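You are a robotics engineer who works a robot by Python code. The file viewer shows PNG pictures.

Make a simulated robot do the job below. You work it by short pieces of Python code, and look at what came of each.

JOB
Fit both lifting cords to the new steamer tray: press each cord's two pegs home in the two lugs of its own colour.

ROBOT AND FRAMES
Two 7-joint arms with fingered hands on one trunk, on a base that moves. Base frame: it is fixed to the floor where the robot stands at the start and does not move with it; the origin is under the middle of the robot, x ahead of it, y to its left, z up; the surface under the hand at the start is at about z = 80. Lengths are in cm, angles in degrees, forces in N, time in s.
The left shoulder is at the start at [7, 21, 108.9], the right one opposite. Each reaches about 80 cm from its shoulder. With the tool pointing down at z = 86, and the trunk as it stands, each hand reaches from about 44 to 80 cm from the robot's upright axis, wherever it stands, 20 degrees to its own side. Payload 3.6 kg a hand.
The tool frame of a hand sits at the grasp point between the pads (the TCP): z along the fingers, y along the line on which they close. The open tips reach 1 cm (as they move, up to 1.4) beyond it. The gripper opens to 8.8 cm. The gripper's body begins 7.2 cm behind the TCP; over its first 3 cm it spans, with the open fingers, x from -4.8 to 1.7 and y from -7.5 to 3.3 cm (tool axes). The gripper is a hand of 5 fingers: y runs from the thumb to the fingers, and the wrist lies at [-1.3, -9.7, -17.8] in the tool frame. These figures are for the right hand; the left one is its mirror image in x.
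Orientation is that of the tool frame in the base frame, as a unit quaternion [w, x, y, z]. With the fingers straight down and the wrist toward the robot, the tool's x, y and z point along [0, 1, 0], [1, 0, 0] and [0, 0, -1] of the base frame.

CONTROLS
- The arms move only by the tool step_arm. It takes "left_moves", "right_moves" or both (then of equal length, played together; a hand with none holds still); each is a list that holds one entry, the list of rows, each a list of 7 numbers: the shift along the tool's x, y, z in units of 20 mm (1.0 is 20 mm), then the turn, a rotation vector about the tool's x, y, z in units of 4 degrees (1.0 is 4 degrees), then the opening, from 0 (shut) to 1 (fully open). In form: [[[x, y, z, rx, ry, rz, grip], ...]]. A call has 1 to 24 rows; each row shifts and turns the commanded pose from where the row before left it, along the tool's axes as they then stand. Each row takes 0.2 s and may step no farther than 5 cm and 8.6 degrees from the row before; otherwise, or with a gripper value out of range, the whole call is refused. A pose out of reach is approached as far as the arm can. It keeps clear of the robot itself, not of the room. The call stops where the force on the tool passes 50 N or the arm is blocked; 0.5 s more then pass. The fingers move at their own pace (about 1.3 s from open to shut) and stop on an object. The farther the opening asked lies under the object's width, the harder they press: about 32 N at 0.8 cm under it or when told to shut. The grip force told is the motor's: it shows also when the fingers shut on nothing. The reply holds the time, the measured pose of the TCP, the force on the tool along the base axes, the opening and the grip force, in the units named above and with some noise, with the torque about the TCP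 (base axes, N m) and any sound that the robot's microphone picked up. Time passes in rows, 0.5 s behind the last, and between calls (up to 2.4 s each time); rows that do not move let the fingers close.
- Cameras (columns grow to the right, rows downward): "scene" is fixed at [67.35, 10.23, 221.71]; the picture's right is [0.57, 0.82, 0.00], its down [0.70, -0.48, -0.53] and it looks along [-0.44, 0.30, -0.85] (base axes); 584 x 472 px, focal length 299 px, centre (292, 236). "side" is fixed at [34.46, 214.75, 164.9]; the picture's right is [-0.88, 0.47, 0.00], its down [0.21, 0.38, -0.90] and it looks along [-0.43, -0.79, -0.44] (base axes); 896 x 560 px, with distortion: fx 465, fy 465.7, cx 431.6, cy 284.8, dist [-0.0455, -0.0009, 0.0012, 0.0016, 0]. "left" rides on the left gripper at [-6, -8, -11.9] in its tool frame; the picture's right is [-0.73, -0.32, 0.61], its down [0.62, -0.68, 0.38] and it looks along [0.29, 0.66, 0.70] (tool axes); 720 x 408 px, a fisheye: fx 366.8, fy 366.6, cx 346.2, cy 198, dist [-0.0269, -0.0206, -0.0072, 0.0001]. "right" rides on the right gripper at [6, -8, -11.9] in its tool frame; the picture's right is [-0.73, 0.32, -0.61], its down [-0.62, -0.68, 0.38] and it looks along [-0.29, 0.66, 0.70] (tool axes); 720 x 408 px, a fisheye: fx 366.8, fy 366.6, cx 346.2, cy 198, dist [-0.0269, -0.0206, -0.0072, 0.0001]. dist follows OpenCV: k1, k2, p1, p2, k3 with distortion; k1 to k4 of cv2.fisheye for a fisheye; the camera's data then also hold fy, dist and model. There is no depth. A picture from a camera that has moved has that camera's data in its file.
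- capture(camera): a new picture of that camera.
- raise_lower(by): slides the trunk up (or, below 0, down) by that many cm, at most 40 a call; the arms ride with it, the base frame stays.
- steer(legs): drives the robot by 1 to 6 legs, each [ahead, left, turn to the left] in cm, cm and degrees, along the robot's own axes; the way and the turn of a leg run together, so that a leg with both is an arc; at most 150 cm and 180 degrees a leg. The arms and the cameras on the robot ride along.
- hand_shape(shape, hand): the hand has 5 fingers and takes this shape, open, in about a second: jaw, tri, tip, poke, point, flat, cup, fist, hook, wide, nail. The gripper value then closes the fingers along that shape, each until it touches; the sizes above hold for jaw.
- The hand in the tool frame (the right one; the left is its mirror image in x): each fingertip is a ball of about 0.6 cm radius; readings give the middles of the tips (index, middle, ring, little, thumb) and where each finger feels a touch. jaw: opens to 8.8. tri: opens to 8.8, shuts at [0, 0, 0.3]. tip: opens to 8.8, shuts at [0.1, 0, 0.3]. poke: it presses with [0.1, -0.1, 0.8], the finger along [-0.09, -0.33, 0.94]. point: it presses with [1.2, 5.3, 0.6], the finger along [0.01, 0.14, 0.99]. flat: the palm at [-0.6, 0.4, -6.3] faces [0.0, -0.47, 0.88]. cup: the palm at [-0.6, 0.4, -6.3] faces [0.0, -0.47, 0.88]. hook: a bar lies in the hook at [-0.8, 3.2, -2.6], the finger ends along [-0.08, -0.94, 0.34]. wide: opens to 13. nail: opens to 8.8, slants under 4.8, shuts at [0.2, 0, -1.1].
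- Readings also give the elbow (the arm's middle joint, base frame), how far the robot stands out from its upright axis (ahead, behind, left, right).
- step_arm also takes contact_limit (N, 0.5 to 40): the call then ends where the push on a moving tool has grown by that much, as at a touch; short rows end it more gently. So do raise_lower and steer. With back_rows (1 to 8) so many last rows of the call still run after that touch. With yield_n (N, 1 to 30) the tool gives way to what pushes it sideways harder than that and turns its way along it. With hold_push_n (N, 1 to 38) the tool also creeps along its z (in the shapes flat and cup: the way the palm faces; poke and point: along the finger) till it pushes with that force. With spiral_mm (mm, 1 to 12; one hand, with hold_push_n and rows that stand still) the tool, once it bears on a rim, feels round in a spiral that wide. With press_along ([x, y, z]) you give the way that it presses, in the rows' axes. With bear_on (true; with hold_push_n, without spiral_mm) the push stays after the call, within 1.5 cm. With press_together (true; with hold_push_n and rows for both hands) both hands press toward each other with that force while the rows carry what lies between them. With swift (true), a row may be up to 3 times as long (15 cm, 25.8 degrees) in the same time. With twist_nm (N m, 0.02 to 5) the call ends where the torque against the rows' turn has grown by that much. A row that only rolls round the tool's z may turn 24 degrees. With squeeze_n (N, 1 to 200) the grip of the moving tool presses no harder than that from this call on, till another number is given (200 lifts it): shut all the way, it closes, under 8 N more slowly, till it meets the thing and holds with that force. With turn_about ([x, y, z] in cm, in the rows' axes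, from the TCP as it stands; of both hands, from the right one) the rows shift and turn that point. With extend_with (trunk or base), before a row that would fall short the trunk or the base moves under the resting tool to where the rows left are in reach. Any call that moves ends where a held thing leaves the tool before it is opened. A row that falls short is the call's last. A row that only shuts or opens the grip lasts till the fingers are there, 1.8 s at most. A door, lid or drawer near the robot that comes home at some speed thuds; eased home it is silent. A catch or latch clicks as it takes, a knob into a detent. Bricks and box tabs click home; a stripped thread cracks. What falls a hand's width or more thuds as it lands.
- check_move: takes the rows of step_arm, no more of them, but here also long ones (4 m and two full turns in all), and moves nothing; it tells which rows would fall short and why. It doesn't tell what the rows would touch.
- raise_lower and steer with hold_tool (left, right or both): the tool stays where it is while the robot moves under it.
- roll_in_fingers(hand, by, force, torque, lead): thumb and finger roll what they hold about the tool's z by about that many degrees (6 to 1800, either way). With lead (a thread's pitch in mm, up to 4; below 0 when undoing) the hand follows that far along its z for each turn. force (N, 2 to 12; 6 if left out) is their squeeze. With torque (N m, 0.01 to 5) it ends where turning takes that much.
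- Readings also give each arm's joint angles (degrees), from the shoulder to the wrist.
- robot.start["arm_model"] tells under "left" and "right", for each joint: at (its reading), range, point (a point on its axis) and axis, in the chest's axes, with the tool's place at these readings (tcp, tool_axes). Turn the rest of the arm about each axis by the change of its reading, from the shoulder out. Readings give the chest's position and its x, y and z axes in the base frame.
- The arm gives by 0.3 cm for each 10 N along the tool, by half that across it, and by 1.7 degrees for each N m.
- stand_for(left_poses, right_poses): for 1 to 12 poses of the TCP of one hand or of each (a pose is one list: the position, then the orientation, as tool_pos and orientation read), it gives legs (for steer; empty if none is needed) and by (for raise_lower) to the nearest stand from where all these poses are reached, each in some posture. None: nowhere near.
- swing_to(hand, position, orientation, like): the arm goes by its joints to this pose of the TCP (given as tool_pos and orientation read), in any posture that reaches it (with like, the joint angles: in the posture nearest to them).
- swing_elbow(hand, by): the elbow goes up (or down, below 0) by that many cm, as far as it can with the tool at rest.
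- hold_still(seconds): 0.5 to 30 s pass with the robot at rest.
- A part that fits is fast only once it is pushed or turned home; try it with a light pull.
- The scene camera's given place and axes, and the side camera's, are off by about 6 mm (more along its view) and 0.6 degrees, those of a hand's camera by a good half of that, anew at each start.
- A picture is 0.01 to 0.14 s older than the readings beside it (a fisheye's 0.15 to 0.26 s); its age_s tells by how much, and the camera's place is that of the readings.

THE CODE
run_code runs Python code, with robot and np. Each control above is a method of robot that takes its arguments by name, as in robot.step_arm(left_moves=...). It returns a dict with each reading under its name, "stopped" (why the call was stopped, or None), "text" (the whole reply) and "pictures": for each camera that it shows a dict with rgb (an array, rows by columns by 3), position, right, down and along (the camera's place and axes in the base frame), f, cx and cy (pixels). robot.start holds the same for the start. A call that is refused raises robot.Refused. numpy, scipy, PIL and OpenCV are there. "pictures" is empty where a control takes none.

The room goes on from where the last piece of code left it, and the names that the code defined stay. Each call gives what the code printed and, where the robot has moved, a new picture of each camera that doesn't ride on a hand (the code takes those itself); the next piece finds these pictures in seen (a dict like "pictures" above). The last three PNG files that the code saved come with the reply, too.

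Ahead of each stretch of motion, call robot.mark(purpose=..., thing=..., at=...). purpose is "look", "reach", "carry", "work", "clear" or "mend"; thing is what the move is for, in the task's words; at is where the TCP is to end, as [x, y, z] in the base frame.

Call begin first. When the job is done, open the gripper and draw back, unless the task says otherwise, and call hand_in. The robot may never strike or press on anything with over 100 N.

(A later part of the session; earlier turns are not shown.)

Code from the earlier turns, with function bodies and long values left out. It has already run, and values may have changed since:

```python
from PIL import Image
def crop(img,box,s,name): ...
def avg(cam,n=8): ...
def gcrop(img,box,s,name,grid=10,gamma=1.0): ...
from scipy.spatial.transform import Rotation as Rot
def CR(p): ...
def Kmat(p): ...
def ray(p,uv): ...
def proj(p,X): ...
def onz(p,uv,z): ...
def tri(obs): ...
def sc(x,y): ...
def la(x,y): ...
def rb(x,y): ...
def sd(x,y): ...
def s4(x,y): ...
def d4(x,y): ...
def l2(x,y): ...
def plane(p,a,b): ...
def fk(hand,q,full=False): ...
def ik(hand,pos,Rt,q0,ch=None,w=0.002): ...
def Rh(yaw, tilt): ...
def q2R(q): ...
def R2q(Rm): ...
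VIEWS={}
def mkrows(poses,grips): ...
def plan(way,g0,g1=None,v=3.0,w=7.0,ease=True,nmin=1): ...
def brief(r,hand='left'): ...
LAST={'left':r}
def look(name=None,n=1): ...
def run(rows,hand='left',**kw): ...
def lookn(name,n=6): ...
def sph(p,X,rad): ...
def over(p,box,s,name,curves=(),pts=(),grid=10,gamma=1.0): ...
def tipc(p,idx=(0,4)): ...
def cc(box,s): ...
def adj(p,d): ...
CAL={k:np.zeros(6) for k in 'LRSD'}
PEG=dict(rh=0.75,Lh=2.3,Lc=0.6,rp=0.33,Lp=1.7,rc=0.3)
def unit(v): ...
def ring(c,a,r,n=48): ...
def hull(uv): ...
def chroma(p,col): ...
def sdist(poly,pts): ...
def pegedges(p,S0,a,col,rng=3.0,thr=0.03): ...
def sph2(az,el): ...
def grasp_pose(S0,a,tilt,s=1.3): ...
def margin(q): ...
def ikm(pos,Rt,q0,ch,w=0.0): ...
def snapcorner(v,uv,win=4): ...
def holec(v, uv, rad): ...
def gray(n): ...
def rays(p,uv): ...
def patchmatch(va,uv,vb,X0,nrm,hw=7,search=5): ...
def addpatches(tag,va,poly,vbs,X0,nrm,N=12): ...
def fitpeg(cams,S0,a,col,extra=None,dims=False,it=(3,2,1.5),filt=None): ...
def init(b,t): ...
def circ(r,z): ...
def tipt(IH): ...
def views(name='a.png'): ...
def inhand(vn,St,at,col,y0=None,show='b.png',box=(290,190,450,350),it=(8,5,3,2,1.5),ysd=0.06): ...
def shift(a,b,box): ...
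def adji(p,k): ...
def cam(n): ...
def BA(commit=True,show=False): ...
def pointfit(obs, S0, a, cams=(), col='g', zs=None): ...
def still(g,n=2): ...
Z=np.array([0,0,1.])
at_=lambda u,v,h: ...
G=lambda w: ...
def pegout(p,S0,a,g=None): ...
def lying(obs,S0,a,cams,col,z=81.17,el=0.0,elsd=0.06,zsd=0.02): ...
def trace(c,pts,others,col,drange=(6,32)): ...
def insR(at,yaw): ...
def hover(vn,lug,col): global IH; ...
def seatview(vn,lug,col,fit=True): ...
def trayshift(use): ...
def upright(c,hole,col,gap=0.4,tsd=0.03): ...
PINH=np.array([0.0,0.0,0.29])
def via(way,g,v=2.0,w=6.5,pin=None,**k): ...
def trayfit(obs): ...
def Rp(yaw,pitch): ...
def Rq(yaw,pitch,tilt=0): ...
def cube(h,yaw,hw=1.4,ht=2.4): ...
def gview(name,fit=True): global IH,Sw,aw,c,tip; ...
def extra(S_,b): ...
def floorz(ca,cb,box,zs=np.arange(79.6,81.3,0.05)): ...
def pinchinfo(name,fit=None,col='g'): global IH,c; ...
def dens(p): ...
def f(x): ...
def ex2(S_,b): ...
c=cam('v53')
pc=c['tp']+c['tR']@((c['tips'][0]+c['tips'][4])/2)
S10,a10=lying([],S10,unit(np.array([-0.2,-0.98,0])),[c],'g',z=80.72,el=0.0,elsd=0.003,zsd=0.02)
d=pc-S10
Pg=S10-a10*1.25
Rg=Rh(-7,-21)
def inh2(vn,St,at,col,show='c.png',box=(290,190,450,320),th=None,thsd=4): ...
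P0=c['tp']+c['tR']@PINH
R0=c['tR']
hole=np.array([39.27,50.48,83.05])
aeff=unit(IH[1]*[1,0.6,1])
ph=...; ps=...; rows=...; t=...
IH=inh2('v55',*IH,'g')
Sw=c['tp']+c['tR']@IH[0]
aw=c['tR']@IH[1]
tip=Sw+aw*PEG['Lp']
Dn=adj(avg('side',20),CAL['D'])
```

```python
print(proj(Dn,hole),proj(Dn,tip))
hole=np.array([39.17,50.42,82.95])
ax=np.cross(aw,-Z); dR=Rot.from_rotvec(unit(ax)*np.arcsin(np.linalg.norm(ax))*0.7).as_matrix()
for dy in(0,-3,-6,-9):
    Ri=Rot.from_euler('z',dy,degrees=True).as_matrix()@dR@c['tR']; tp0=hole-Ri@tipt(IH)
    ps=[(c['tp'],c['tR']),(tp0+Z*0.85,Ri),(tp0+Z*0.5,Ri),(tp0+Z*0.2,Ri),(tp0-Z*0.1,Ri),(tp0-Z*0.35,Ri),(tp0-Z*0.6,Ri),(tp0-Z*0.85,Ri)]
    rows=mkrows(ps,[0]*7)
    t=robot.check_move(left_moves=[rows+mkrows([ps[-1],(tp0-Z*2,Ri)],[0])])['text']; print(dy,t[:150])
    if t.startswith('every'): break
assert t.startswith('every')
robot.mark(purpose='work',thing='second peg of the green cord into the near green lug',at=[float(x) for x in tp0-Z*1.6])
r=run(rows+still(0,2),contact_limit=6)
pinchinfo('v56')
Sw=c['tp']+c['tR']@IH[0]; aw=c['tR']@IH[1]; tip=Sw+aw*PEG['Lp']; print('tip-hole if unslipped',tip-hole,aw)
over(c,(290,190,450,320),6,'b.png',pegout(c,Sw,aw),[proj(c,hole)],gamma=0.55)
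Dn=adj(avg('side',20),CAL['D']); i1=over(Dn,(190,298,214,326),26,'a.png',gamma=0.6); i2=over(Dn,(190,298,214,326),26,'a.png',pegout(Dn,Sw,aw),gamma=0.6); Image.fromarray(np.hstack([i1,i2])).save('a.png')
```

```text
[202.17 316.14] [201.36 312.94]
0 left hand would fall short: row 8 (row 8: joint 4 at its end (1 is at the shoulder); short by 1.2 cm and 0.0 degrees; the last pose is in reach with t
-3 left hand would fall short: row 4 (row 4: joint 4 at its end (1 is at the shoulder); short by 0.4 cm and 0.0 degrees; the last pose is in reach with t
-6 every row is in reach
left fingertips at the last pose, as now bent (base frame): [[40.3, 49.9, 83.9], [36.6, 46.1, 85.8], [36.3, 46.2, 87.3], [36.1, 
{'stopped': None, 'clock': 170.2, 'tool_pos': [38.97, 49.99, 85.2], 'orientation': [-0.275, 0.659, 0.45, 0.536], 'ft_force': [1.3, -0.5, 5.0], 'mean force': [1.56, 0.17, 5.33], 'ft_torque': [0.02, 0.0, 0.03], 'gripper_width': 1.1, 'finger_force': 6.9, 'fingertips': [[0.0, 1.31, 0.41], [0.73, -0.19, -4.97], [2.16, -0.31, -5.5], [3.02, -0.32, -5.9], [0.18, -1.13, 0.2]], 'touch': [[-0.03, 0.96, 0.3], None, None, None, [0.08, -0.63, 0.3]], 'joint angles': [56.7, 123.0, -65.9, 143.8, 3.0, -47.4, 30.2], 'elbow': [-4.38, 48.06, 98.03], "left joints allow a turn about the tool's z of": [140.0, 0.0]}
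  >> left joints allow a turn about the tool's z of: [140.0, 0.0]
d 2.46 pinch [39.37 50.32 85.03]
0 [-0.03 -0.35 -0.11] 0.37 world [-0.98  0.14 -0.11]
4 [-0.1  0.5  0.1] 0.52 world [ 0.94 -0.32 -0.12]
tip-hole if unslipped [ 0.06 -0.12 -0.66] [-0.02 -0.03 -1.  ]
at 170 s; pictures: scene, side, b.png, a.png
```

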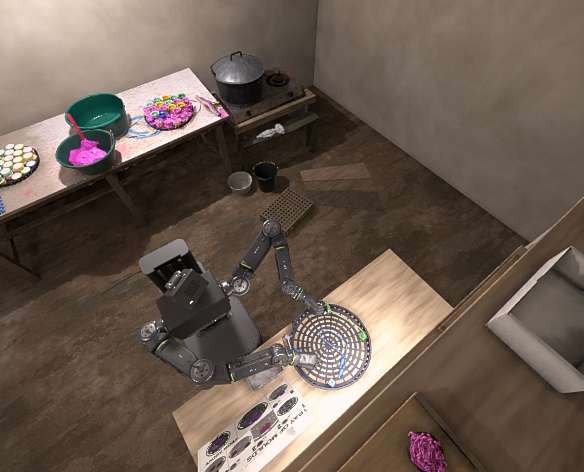

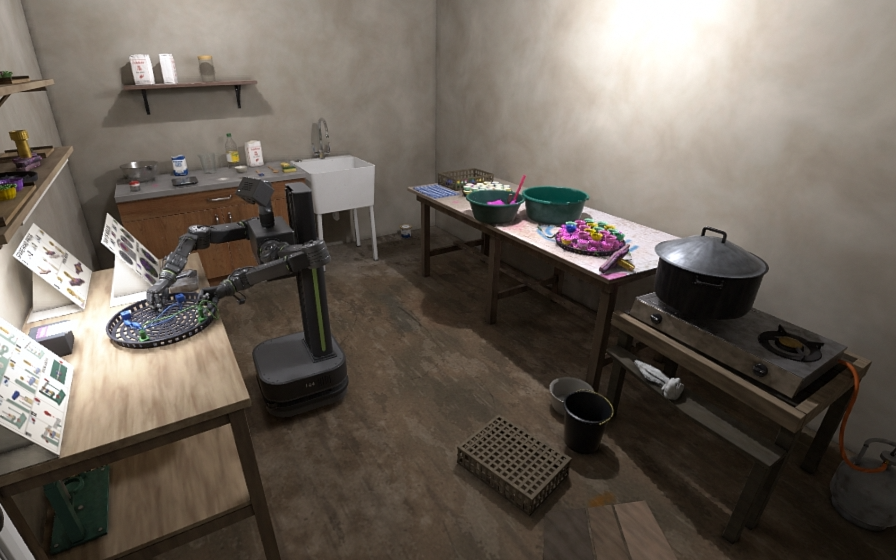

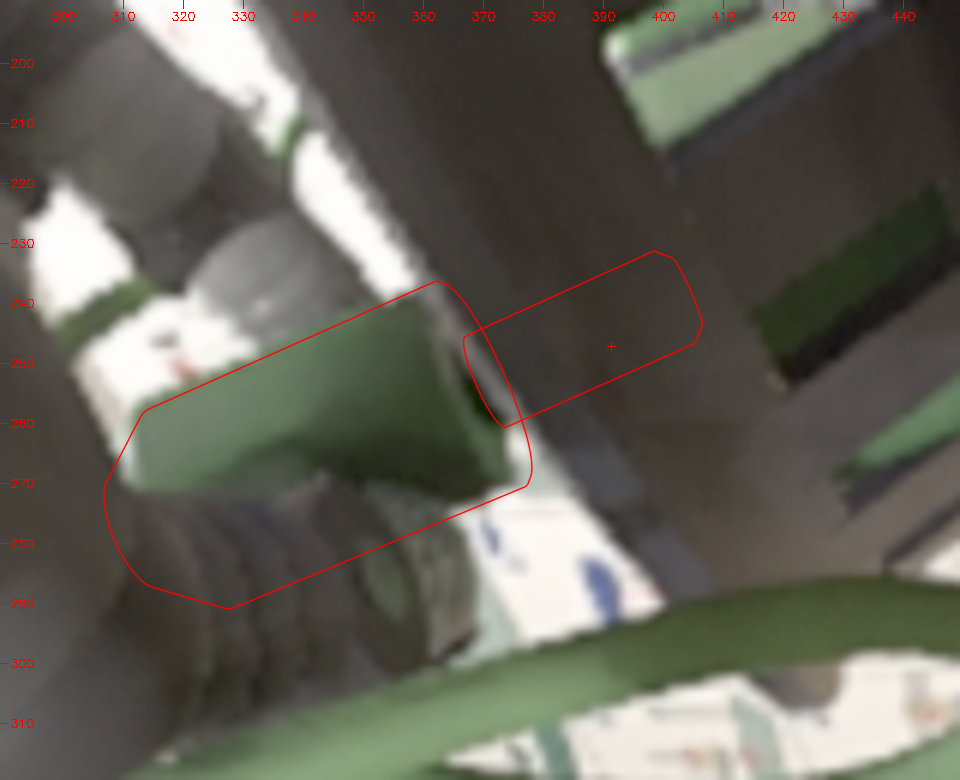

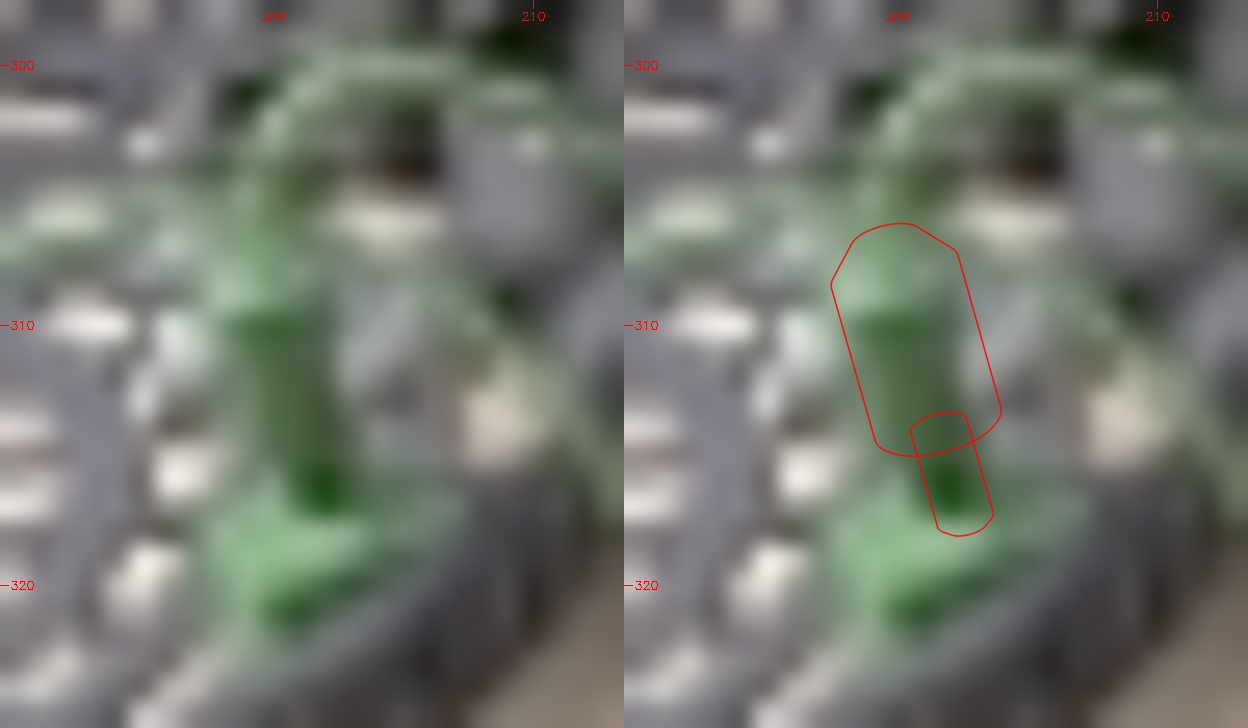

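```python
import inspect
print({k:(v if k!='pictures' else None) for k,v in LAST['left'].items() if k!='text'})
v=lookn('v57'); c=cam('v57')
Image.fromarray(VIEWS['v57']['rgb']).resize((1440,816),Image.LANCZOS).save('b.png')
over(c,(270,170,470,330),6,'c.png',pegout(c,c['tp']+c['tR']@IH[0],c['tR']@IH[1]),gamma=0.6)
Sn,Dn=views('a.png')
print(Ri,tp0)
```

```text
{'stopped': None, 'clock': 170.2, 'left_tool_pos': [38.97, 49.99, 85.2], 'left_orientation': [-0.275, 0.659, 0.45, 0.536], 'left_ft_force': [1.3, -0.5, 5.0], 'left_mean force': [1.56, 0.17, 5.33], 'left_ft_torque': [0.02, 0.0, 0.03], 'left_gripper_width': 1.1, 'left_finger_force': 6.9, 'left_shape': 'tip', 'left_fingertips': [[0.0, 1.31, 0.41], [0.73, -0.19, -4.97], [2.16, -0.31, -5.5], [3.02, -0.32, -5.9], [0.18, -1.13, 0.2]], 'left_touch': [[-0.03, 0.96, 0.3], None, None, None, [0.08, -0.63, 0.3]], 'left_joint angles': [56.7, 123.0, -65.9, 143.8, 3.0, -47.4, 30.2], 'left_elbow': [-4.38, 48.06, 98.03], 'right_tool_pos': [53.2, 32.65, 81.25], 'right_orientation': [0.01, 0.361, 0.909, 0.206], 'right_ft_force': [1.7, 1.6, 17.2], 'right_mean force': [1.12, 1.36, 17.19], 'right_still pressing with': 18, 'right_ft_torque': [-0.09, -0.26, 0.04], 'right_gripper_width': 0.01, 'right_finger_force': 9.9, 'right_shape': 'jaw', 'right_fingertips': [[0.61, 0.37, 0.41], [-1.01, 0.39, 0.19], [-2.33, 0.36, 0.05], [-3.62, 0.42, -0.97], [-0.13, -0.08, 0.0]], 'right_touch': [None, [-1.18, 0.09, 0.64], [-2.57, 0.14, 0.64], None, None], 'right_joint angles': [99.7, -18.6, -94.4, 57.1, 67.2, -36.0, 49.8], 'right_elbow': [34.86, -8.75, 93.53], "left joints allow a turn about the tool's z of": [140.0, 0.0], 'trunk travel left (down, up)': [-42.7, 51.3], 'robot x, y, heading': [-0.45, -0.07, -0.0], 'stands out': [57.8, 26.7, 55.2, 27.7],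 'chest position': [-0.03, 0.06, 89.22], 'chest axes': [[1.0, 0.0, 0.0004], [0.0, 1.0, -0.0007], [-0.0004, 0.0007, 1.0]], 'pictures': None}
[[ 0.02  0.89  0.46]
 [ 0.3  -0.44  0.84]
 [ 0.95  0.12 -0.28]] [39.08 50.21 85.68]
at 170 s; pictures: b.png, c.png, a.png
```

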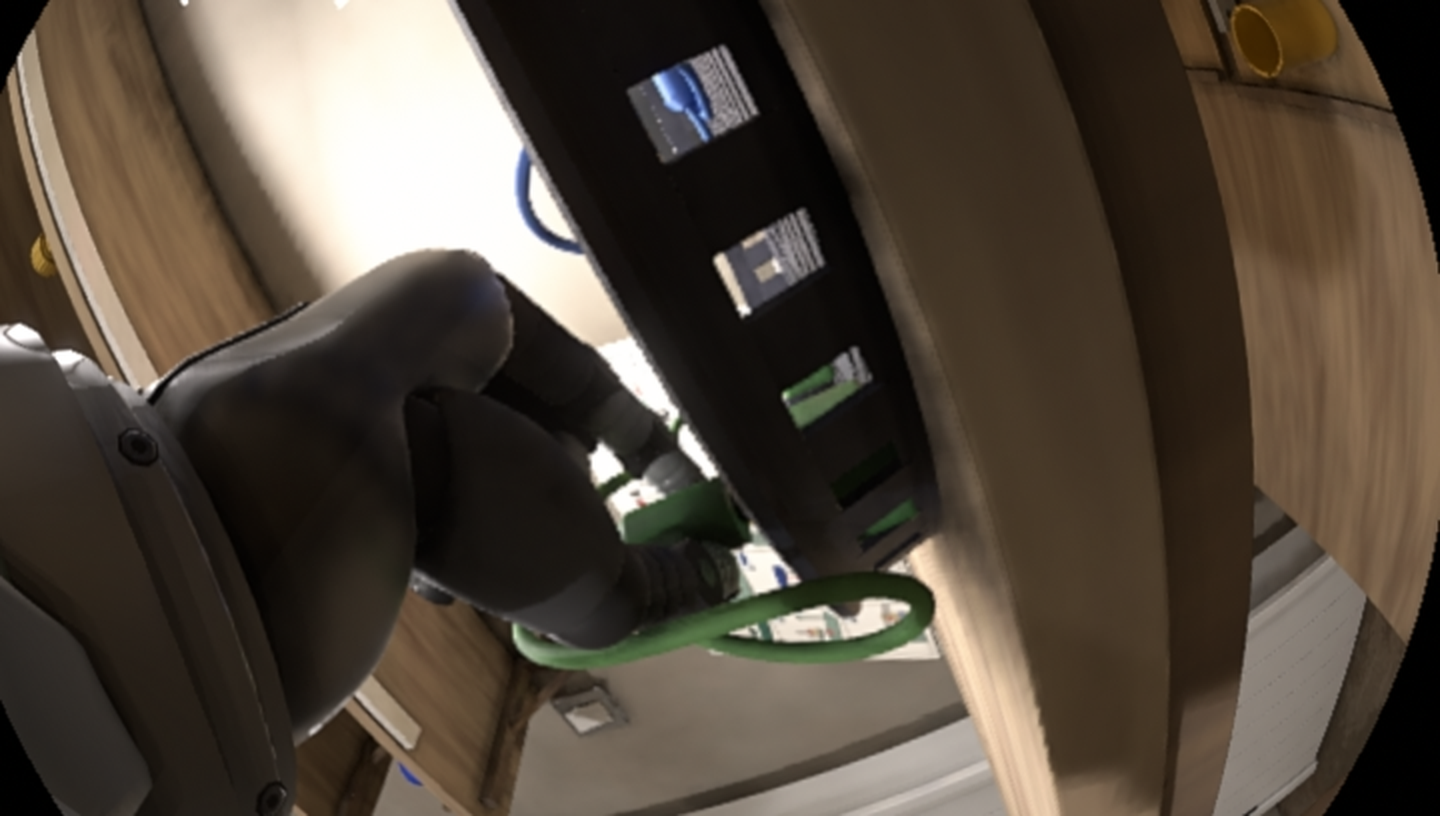

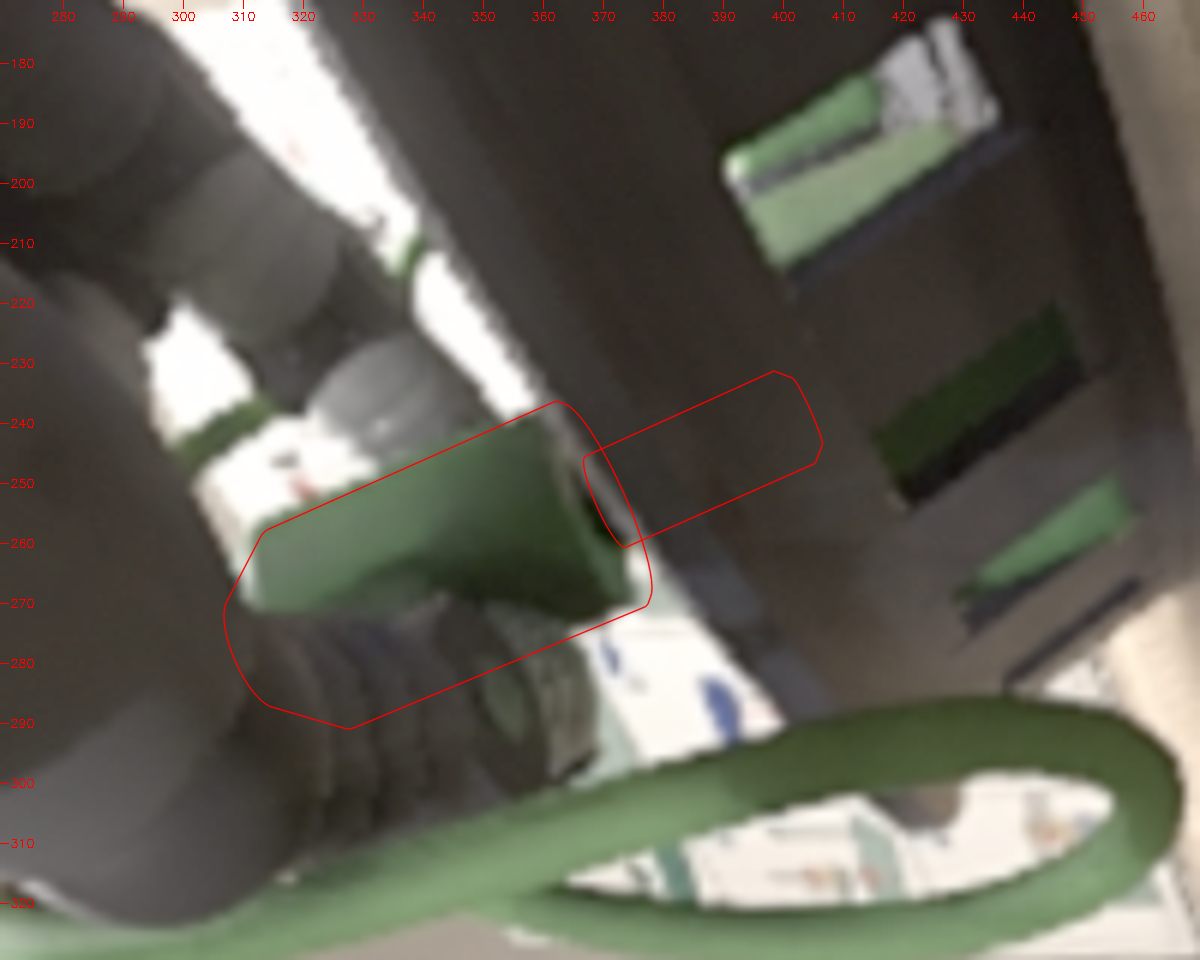

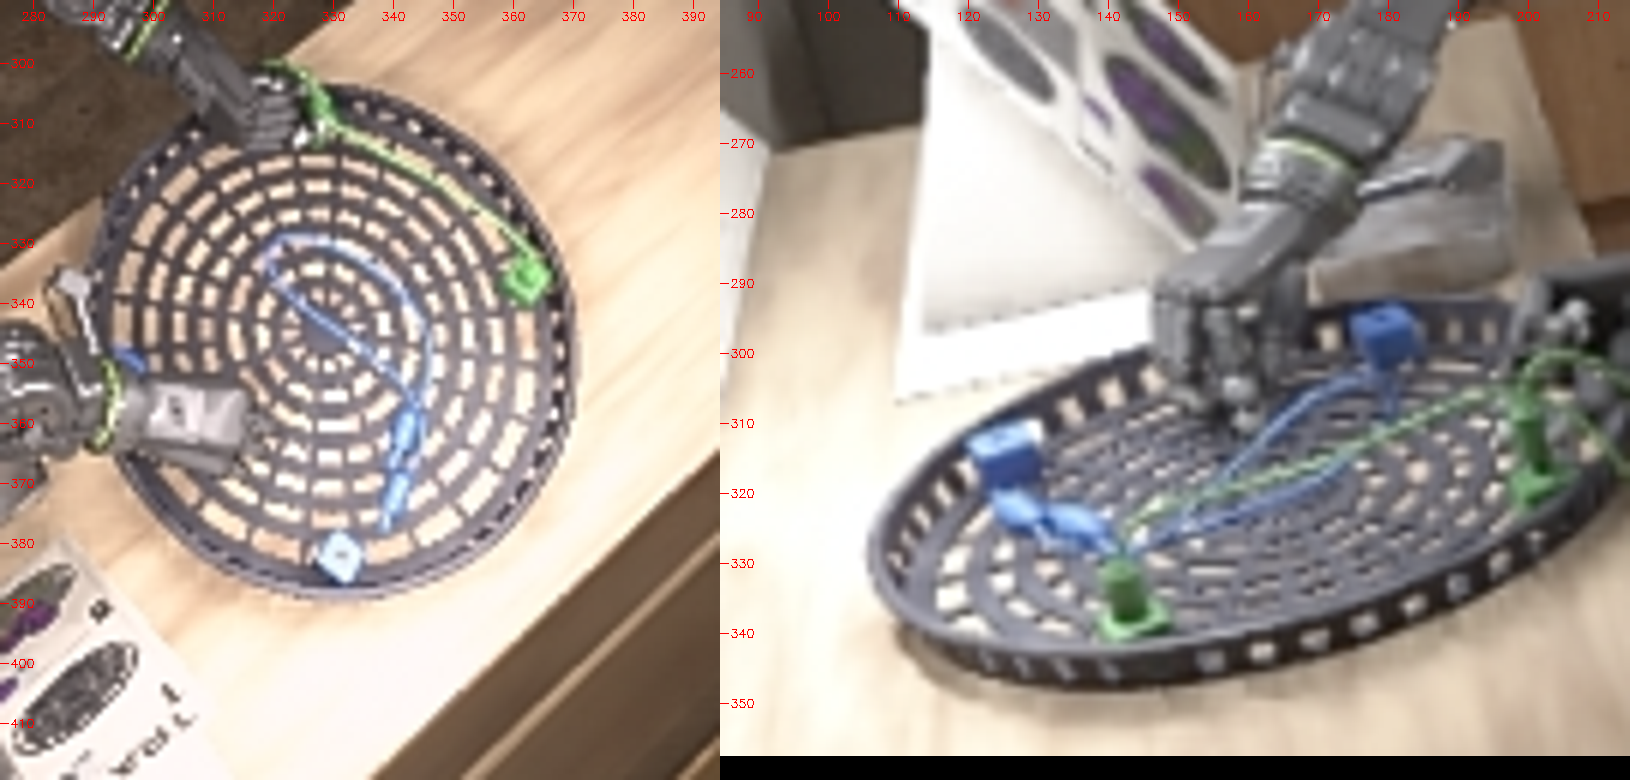

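```python
robot.mark(purpose='work',thing='second green peg into the near green lug',at=[39.05,50.15,83.9])
poses=[(tp0-(0.85+0.14*i)*Z,Ri) for i in range(8)]
rows=mkrows(poses,[0]*7)+still(0,2)
print(robot.check_move(left_moves=[rows])['text'][:150])
r=run(rows,squeeze_n=12,contact_limit=11)
print(r['text'][:300])
pinchinfo('v58')
over(c,(270,170,470,330),6,'c.png',pegout(c,c['tp']+c['tR']@IH[0],c['tR']@IH[1]),gamma=0.6)
Sn,Dn=views('a.png')
```

```text
every row is in reach
left fingertips at the last pose, as now bent (base frame): [[40.4, 49.8, 84.1], [36.6, 46.2, 86.0], [36.3, 46.2, 87.5], [36.1, 
{'stopped': None, 'clock': 172.2, 'tool_pos': [38.89, 50.04, 84.15], 'orientation': [-0.275, 0.658, 0.45, 0.537], 'ft_force': [-0.1, -0.1, 7.4], 'mean force': [0.2, -0.53, 6.9], 'ft_torque': [-0.03, -0.02, 0.01], 'gripper_width': 0.65, 'finger_force': 11.8, 'fingertips': [[-0.02, 1.06, 0.39], [0.73, -0.19, -4.97], [2.16, -0.31, -5.5], [3.1, -0.4, -6.02], [0.67, -0.9, 0.21]], 'touch': [[0.03, 1.08, 0.43], None, None, None, [0.51, -0.54, 0.16]], 'joint angles': [57.2, 122.3, -68.5, 143.9, 0.0, -48.0, 31.5], 'elbow': [-4.36, 48.09, 97.64], "left joints allow a turn about the tool's z of": [50.0, 0.0]}
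  >> left joints allow a turn about the tool's z of: [50.0, 0.0]
clock: 172.2
left_tool_pos: [38.89, 50.04, 84.15]
left_orientation: [-0.275, 0.658, 0.45, 0.537]
left_ft_force: [-0.1, -0.1, 7.4]
left_mean force: [0.2, -0.53, 6.9]
left_ft_torque: [-0.03, -0.02, 0.01]
left_gripper_width: 0.65
left_finger_force: 11.8
left_shape: tip
left_fingertips: [[-0.02, 1.06, 0
d 2.09 pinch [39.22 50.56 84.35]
0 [0.05 0.02 0.04] 0.07 world [0.55 0.6  0.58]
4 [-0.16  0.36 -0.05] 0.4 world [ 0.74 -0.63 -0.24]
at 172 s; pictures: scene, side, c.png, a.png
```

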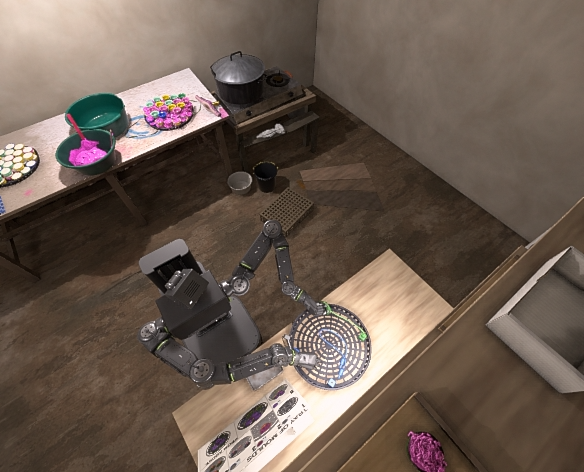

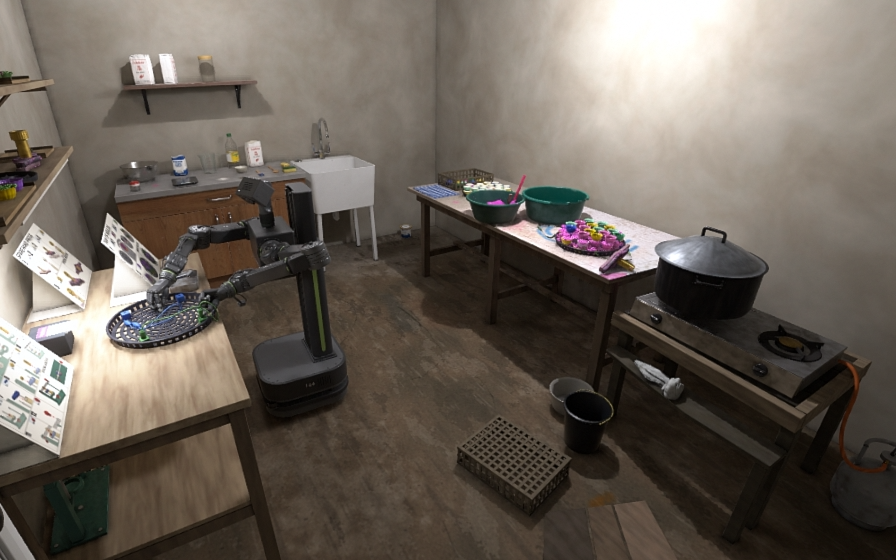

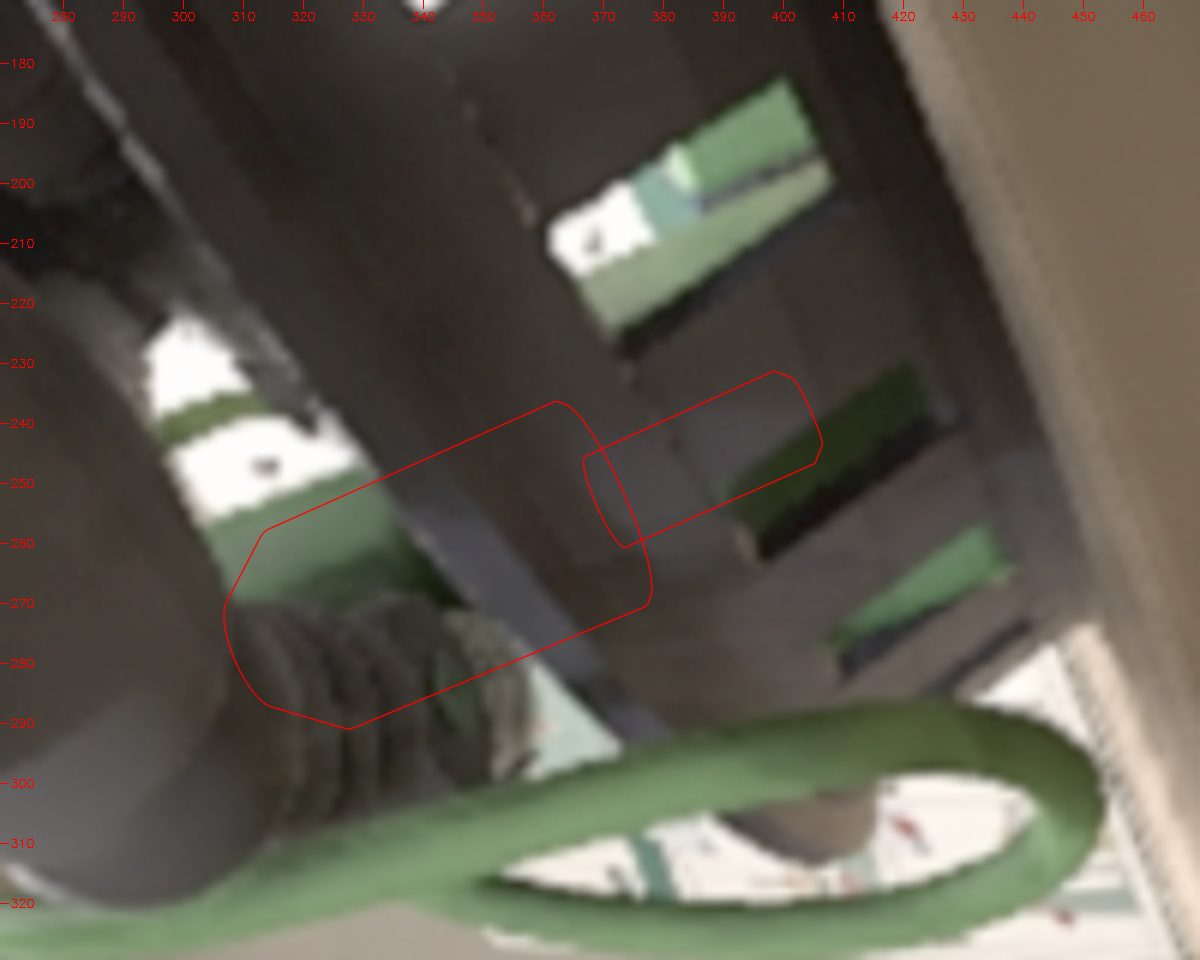

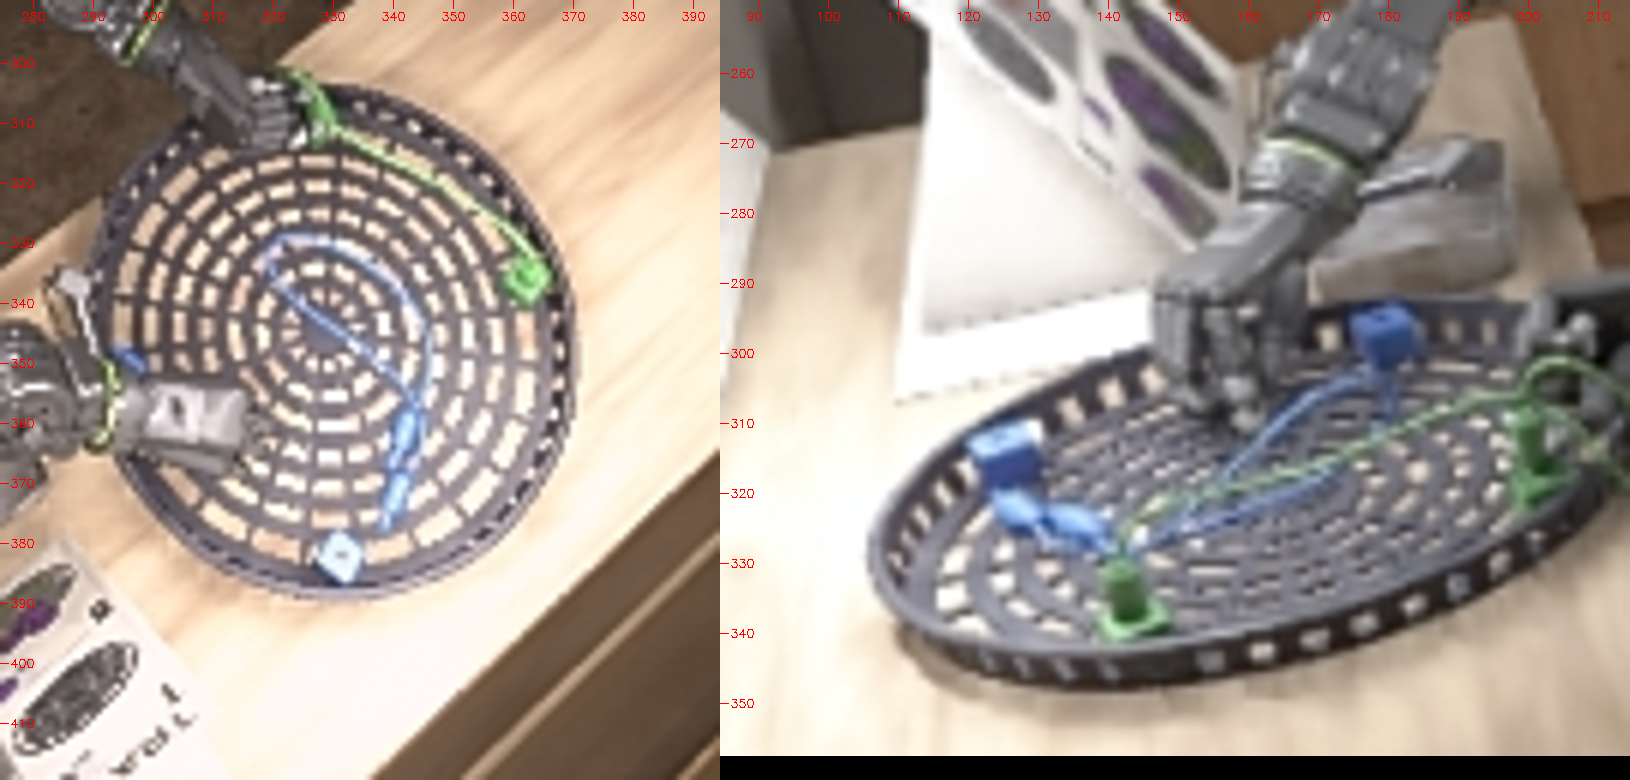

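```python
Rn=adj(avg('right',6),CAL['R']); VIEWS['Rx']=Rn
Image.fromarray(Rn['rgb']).resize((1440,816),Image.LANCZOS).save('b.png')
print(Rn['position'], proj(Rn,np.array([[39.4,50.55,82.85],[39.4,50.55,86]])))
Dn=adj(avg('side',10),CAL['D'])
H=np.array([39.53,50.64,82.84])
over(Dn,(185,292,220,330),24,'c.png',pegout(Dn,H+0.4*Z,-Z),grid=5,gamma=0.8)
```

```text
[41.53 26.73 90.09] [[ 58.44  -2.82]
 [ 78.98 -47.89]]
at 172 s; pictures: b.png, c.png
```

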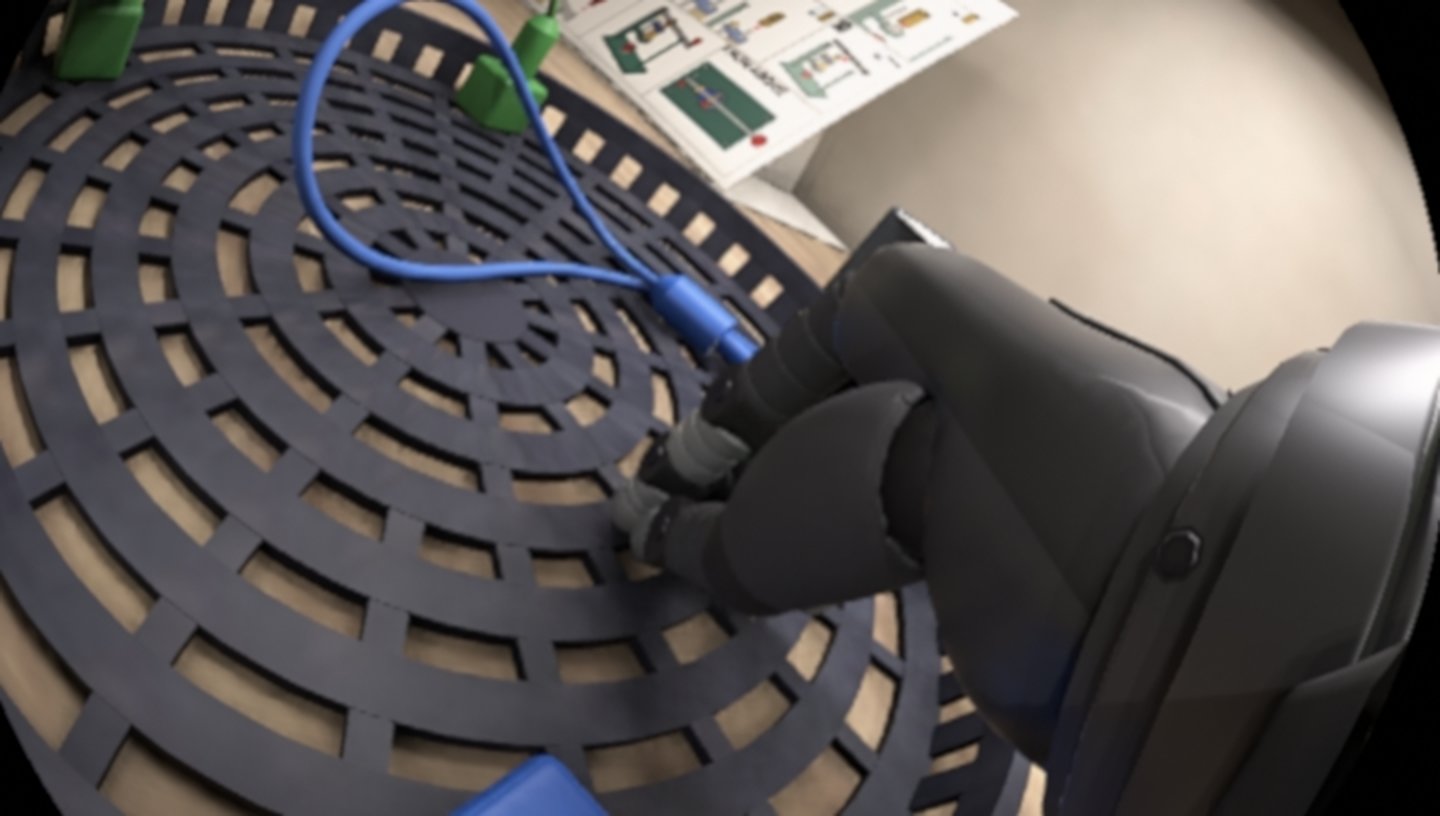

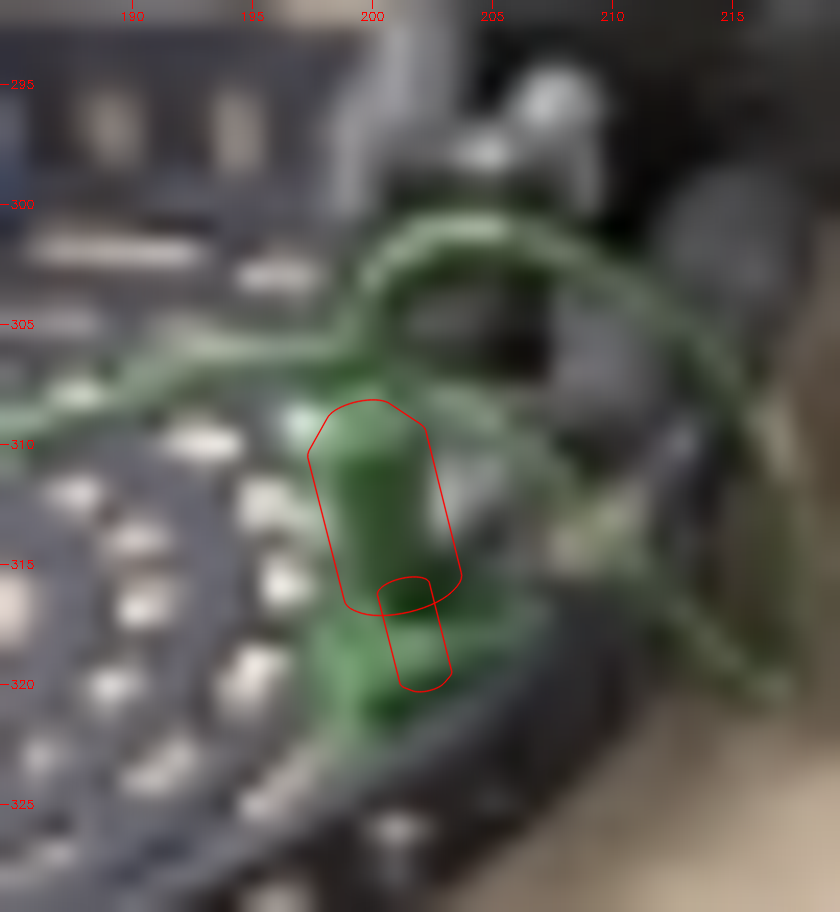

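```python
pc0=tp0-1.83*Z+Ri@PINH; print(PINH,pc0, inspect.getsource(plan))
R27=Rh(-32,27)
way=[(pc0+0.5*Z,Ri),(np.array([39.25,50.4,85.3]),Rh(-28,62)),(np.array([39.3,50.4,86.5]),R27)]
rows0=mkrows([(tp0-1.83*Z,Ri),(tp0-1.55*Z,Ri),(tp0-1.33*Z,Ri)],[G(1.5),G(2.7)])+still(G(2.7),1)
rows1,poses=via(way,G(2.7),v=1.0,w=6,pin=PINH)
rows=rows0+rows1+still(G(2.7),2)
print(len(rows),robot.check_move(left_moves=[rows])['text'][:600])
```

```text
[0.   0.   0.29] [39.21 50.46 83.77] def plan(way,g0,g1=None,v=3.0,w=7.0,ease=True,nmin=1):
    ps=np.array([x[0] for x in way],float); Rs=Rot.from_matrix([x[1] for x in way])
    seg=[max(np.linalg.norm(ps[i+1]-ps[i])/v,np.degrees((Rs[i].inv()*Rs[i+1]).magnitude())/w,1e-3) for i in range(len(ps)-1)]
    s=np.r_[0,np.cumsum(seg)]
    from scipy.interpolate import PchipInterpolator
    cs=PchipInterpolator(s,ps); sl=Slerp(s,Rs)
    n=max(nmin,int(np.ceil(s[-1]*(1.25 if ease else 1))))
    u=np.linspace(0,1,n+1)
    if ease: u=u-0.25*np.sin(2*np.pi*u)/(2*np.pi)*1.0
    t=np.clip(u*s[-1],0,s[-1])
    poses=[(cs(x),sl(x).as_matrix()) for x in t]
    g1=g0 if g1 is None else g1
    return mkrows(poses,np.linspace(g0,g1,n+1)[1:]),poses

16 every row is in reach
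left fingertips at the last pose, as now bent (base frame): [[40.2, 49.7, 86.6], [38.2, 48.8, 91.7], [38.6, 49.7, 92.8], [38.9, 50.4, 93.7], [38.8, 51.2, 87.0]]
at 172 s; pictures: scene, side
```

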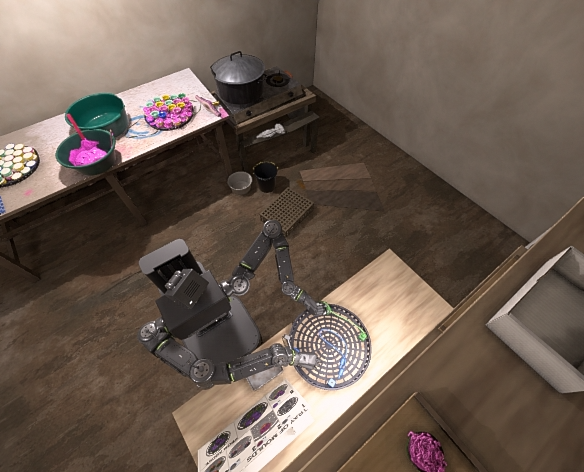

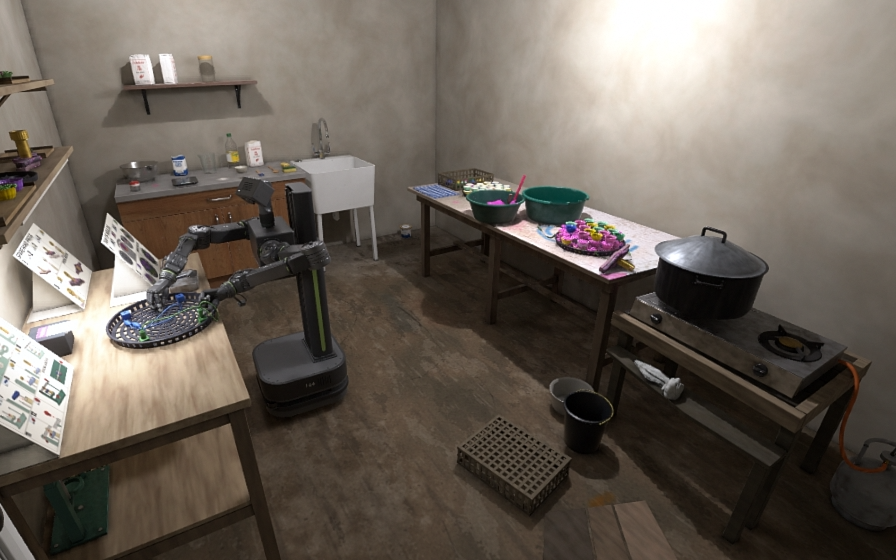

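```python
robot.mark(purpose='work',thing='second green peg: fingertips onto its top to press it home',at=[39.2,50.3,86.75])
r=run(rows,contact_limit=10)
pinchinfo('v59')
Hh=np.array([39.3,50.5,82.95])
over(c,(270,170,470,330),6,'c.png',pegout(c,Hh+0.4*Z,-Z),gamma=0.6)
Image.fromarray(VIEWS['v59']['rgb']).resize((1440,816),Image.LANCZOS).save('b.png')
Sn,Dn=views('a.png')
```

```text
{'stopped': None, 'clock': 175.7, 'tool_pos': [39.13, 50.17, 86.95], 'orientation': [-0.115, 0.851, 0.471, 0.204], 'ft_force': [-0.7, 0.6, -0.5], 'mean force': [-0.21, -0.64, -0.64], 'ft_torque': [-0.01, -0.02, -0.01], 'gripper_width': 2.83, 'finger_force': 0.0, 'fingertips': [[-0.02, 1.96, 0.3], [0.77, -0.33, -3.99], [2.16, -0.57, -4.66], [3.01, -0.77, -5.22], [-0.03, -2.04, 0.24]], 'joint angles': [37.0, 128.5, -36.2, 114.0, 122.1, -40.0, -43.3], 'elbow': [-1.73, 46.05, 104.52], "left joints allow a turn about the tool's z of": [90.0, -20.0]}
  >> left joints allow a turn about the tool's z of: [90.0, -20.0]
d 4.0 pinch [39.24 50.3  86.72]
at 176 s; pictures: scene, side, c.png, b.png, a.png
```

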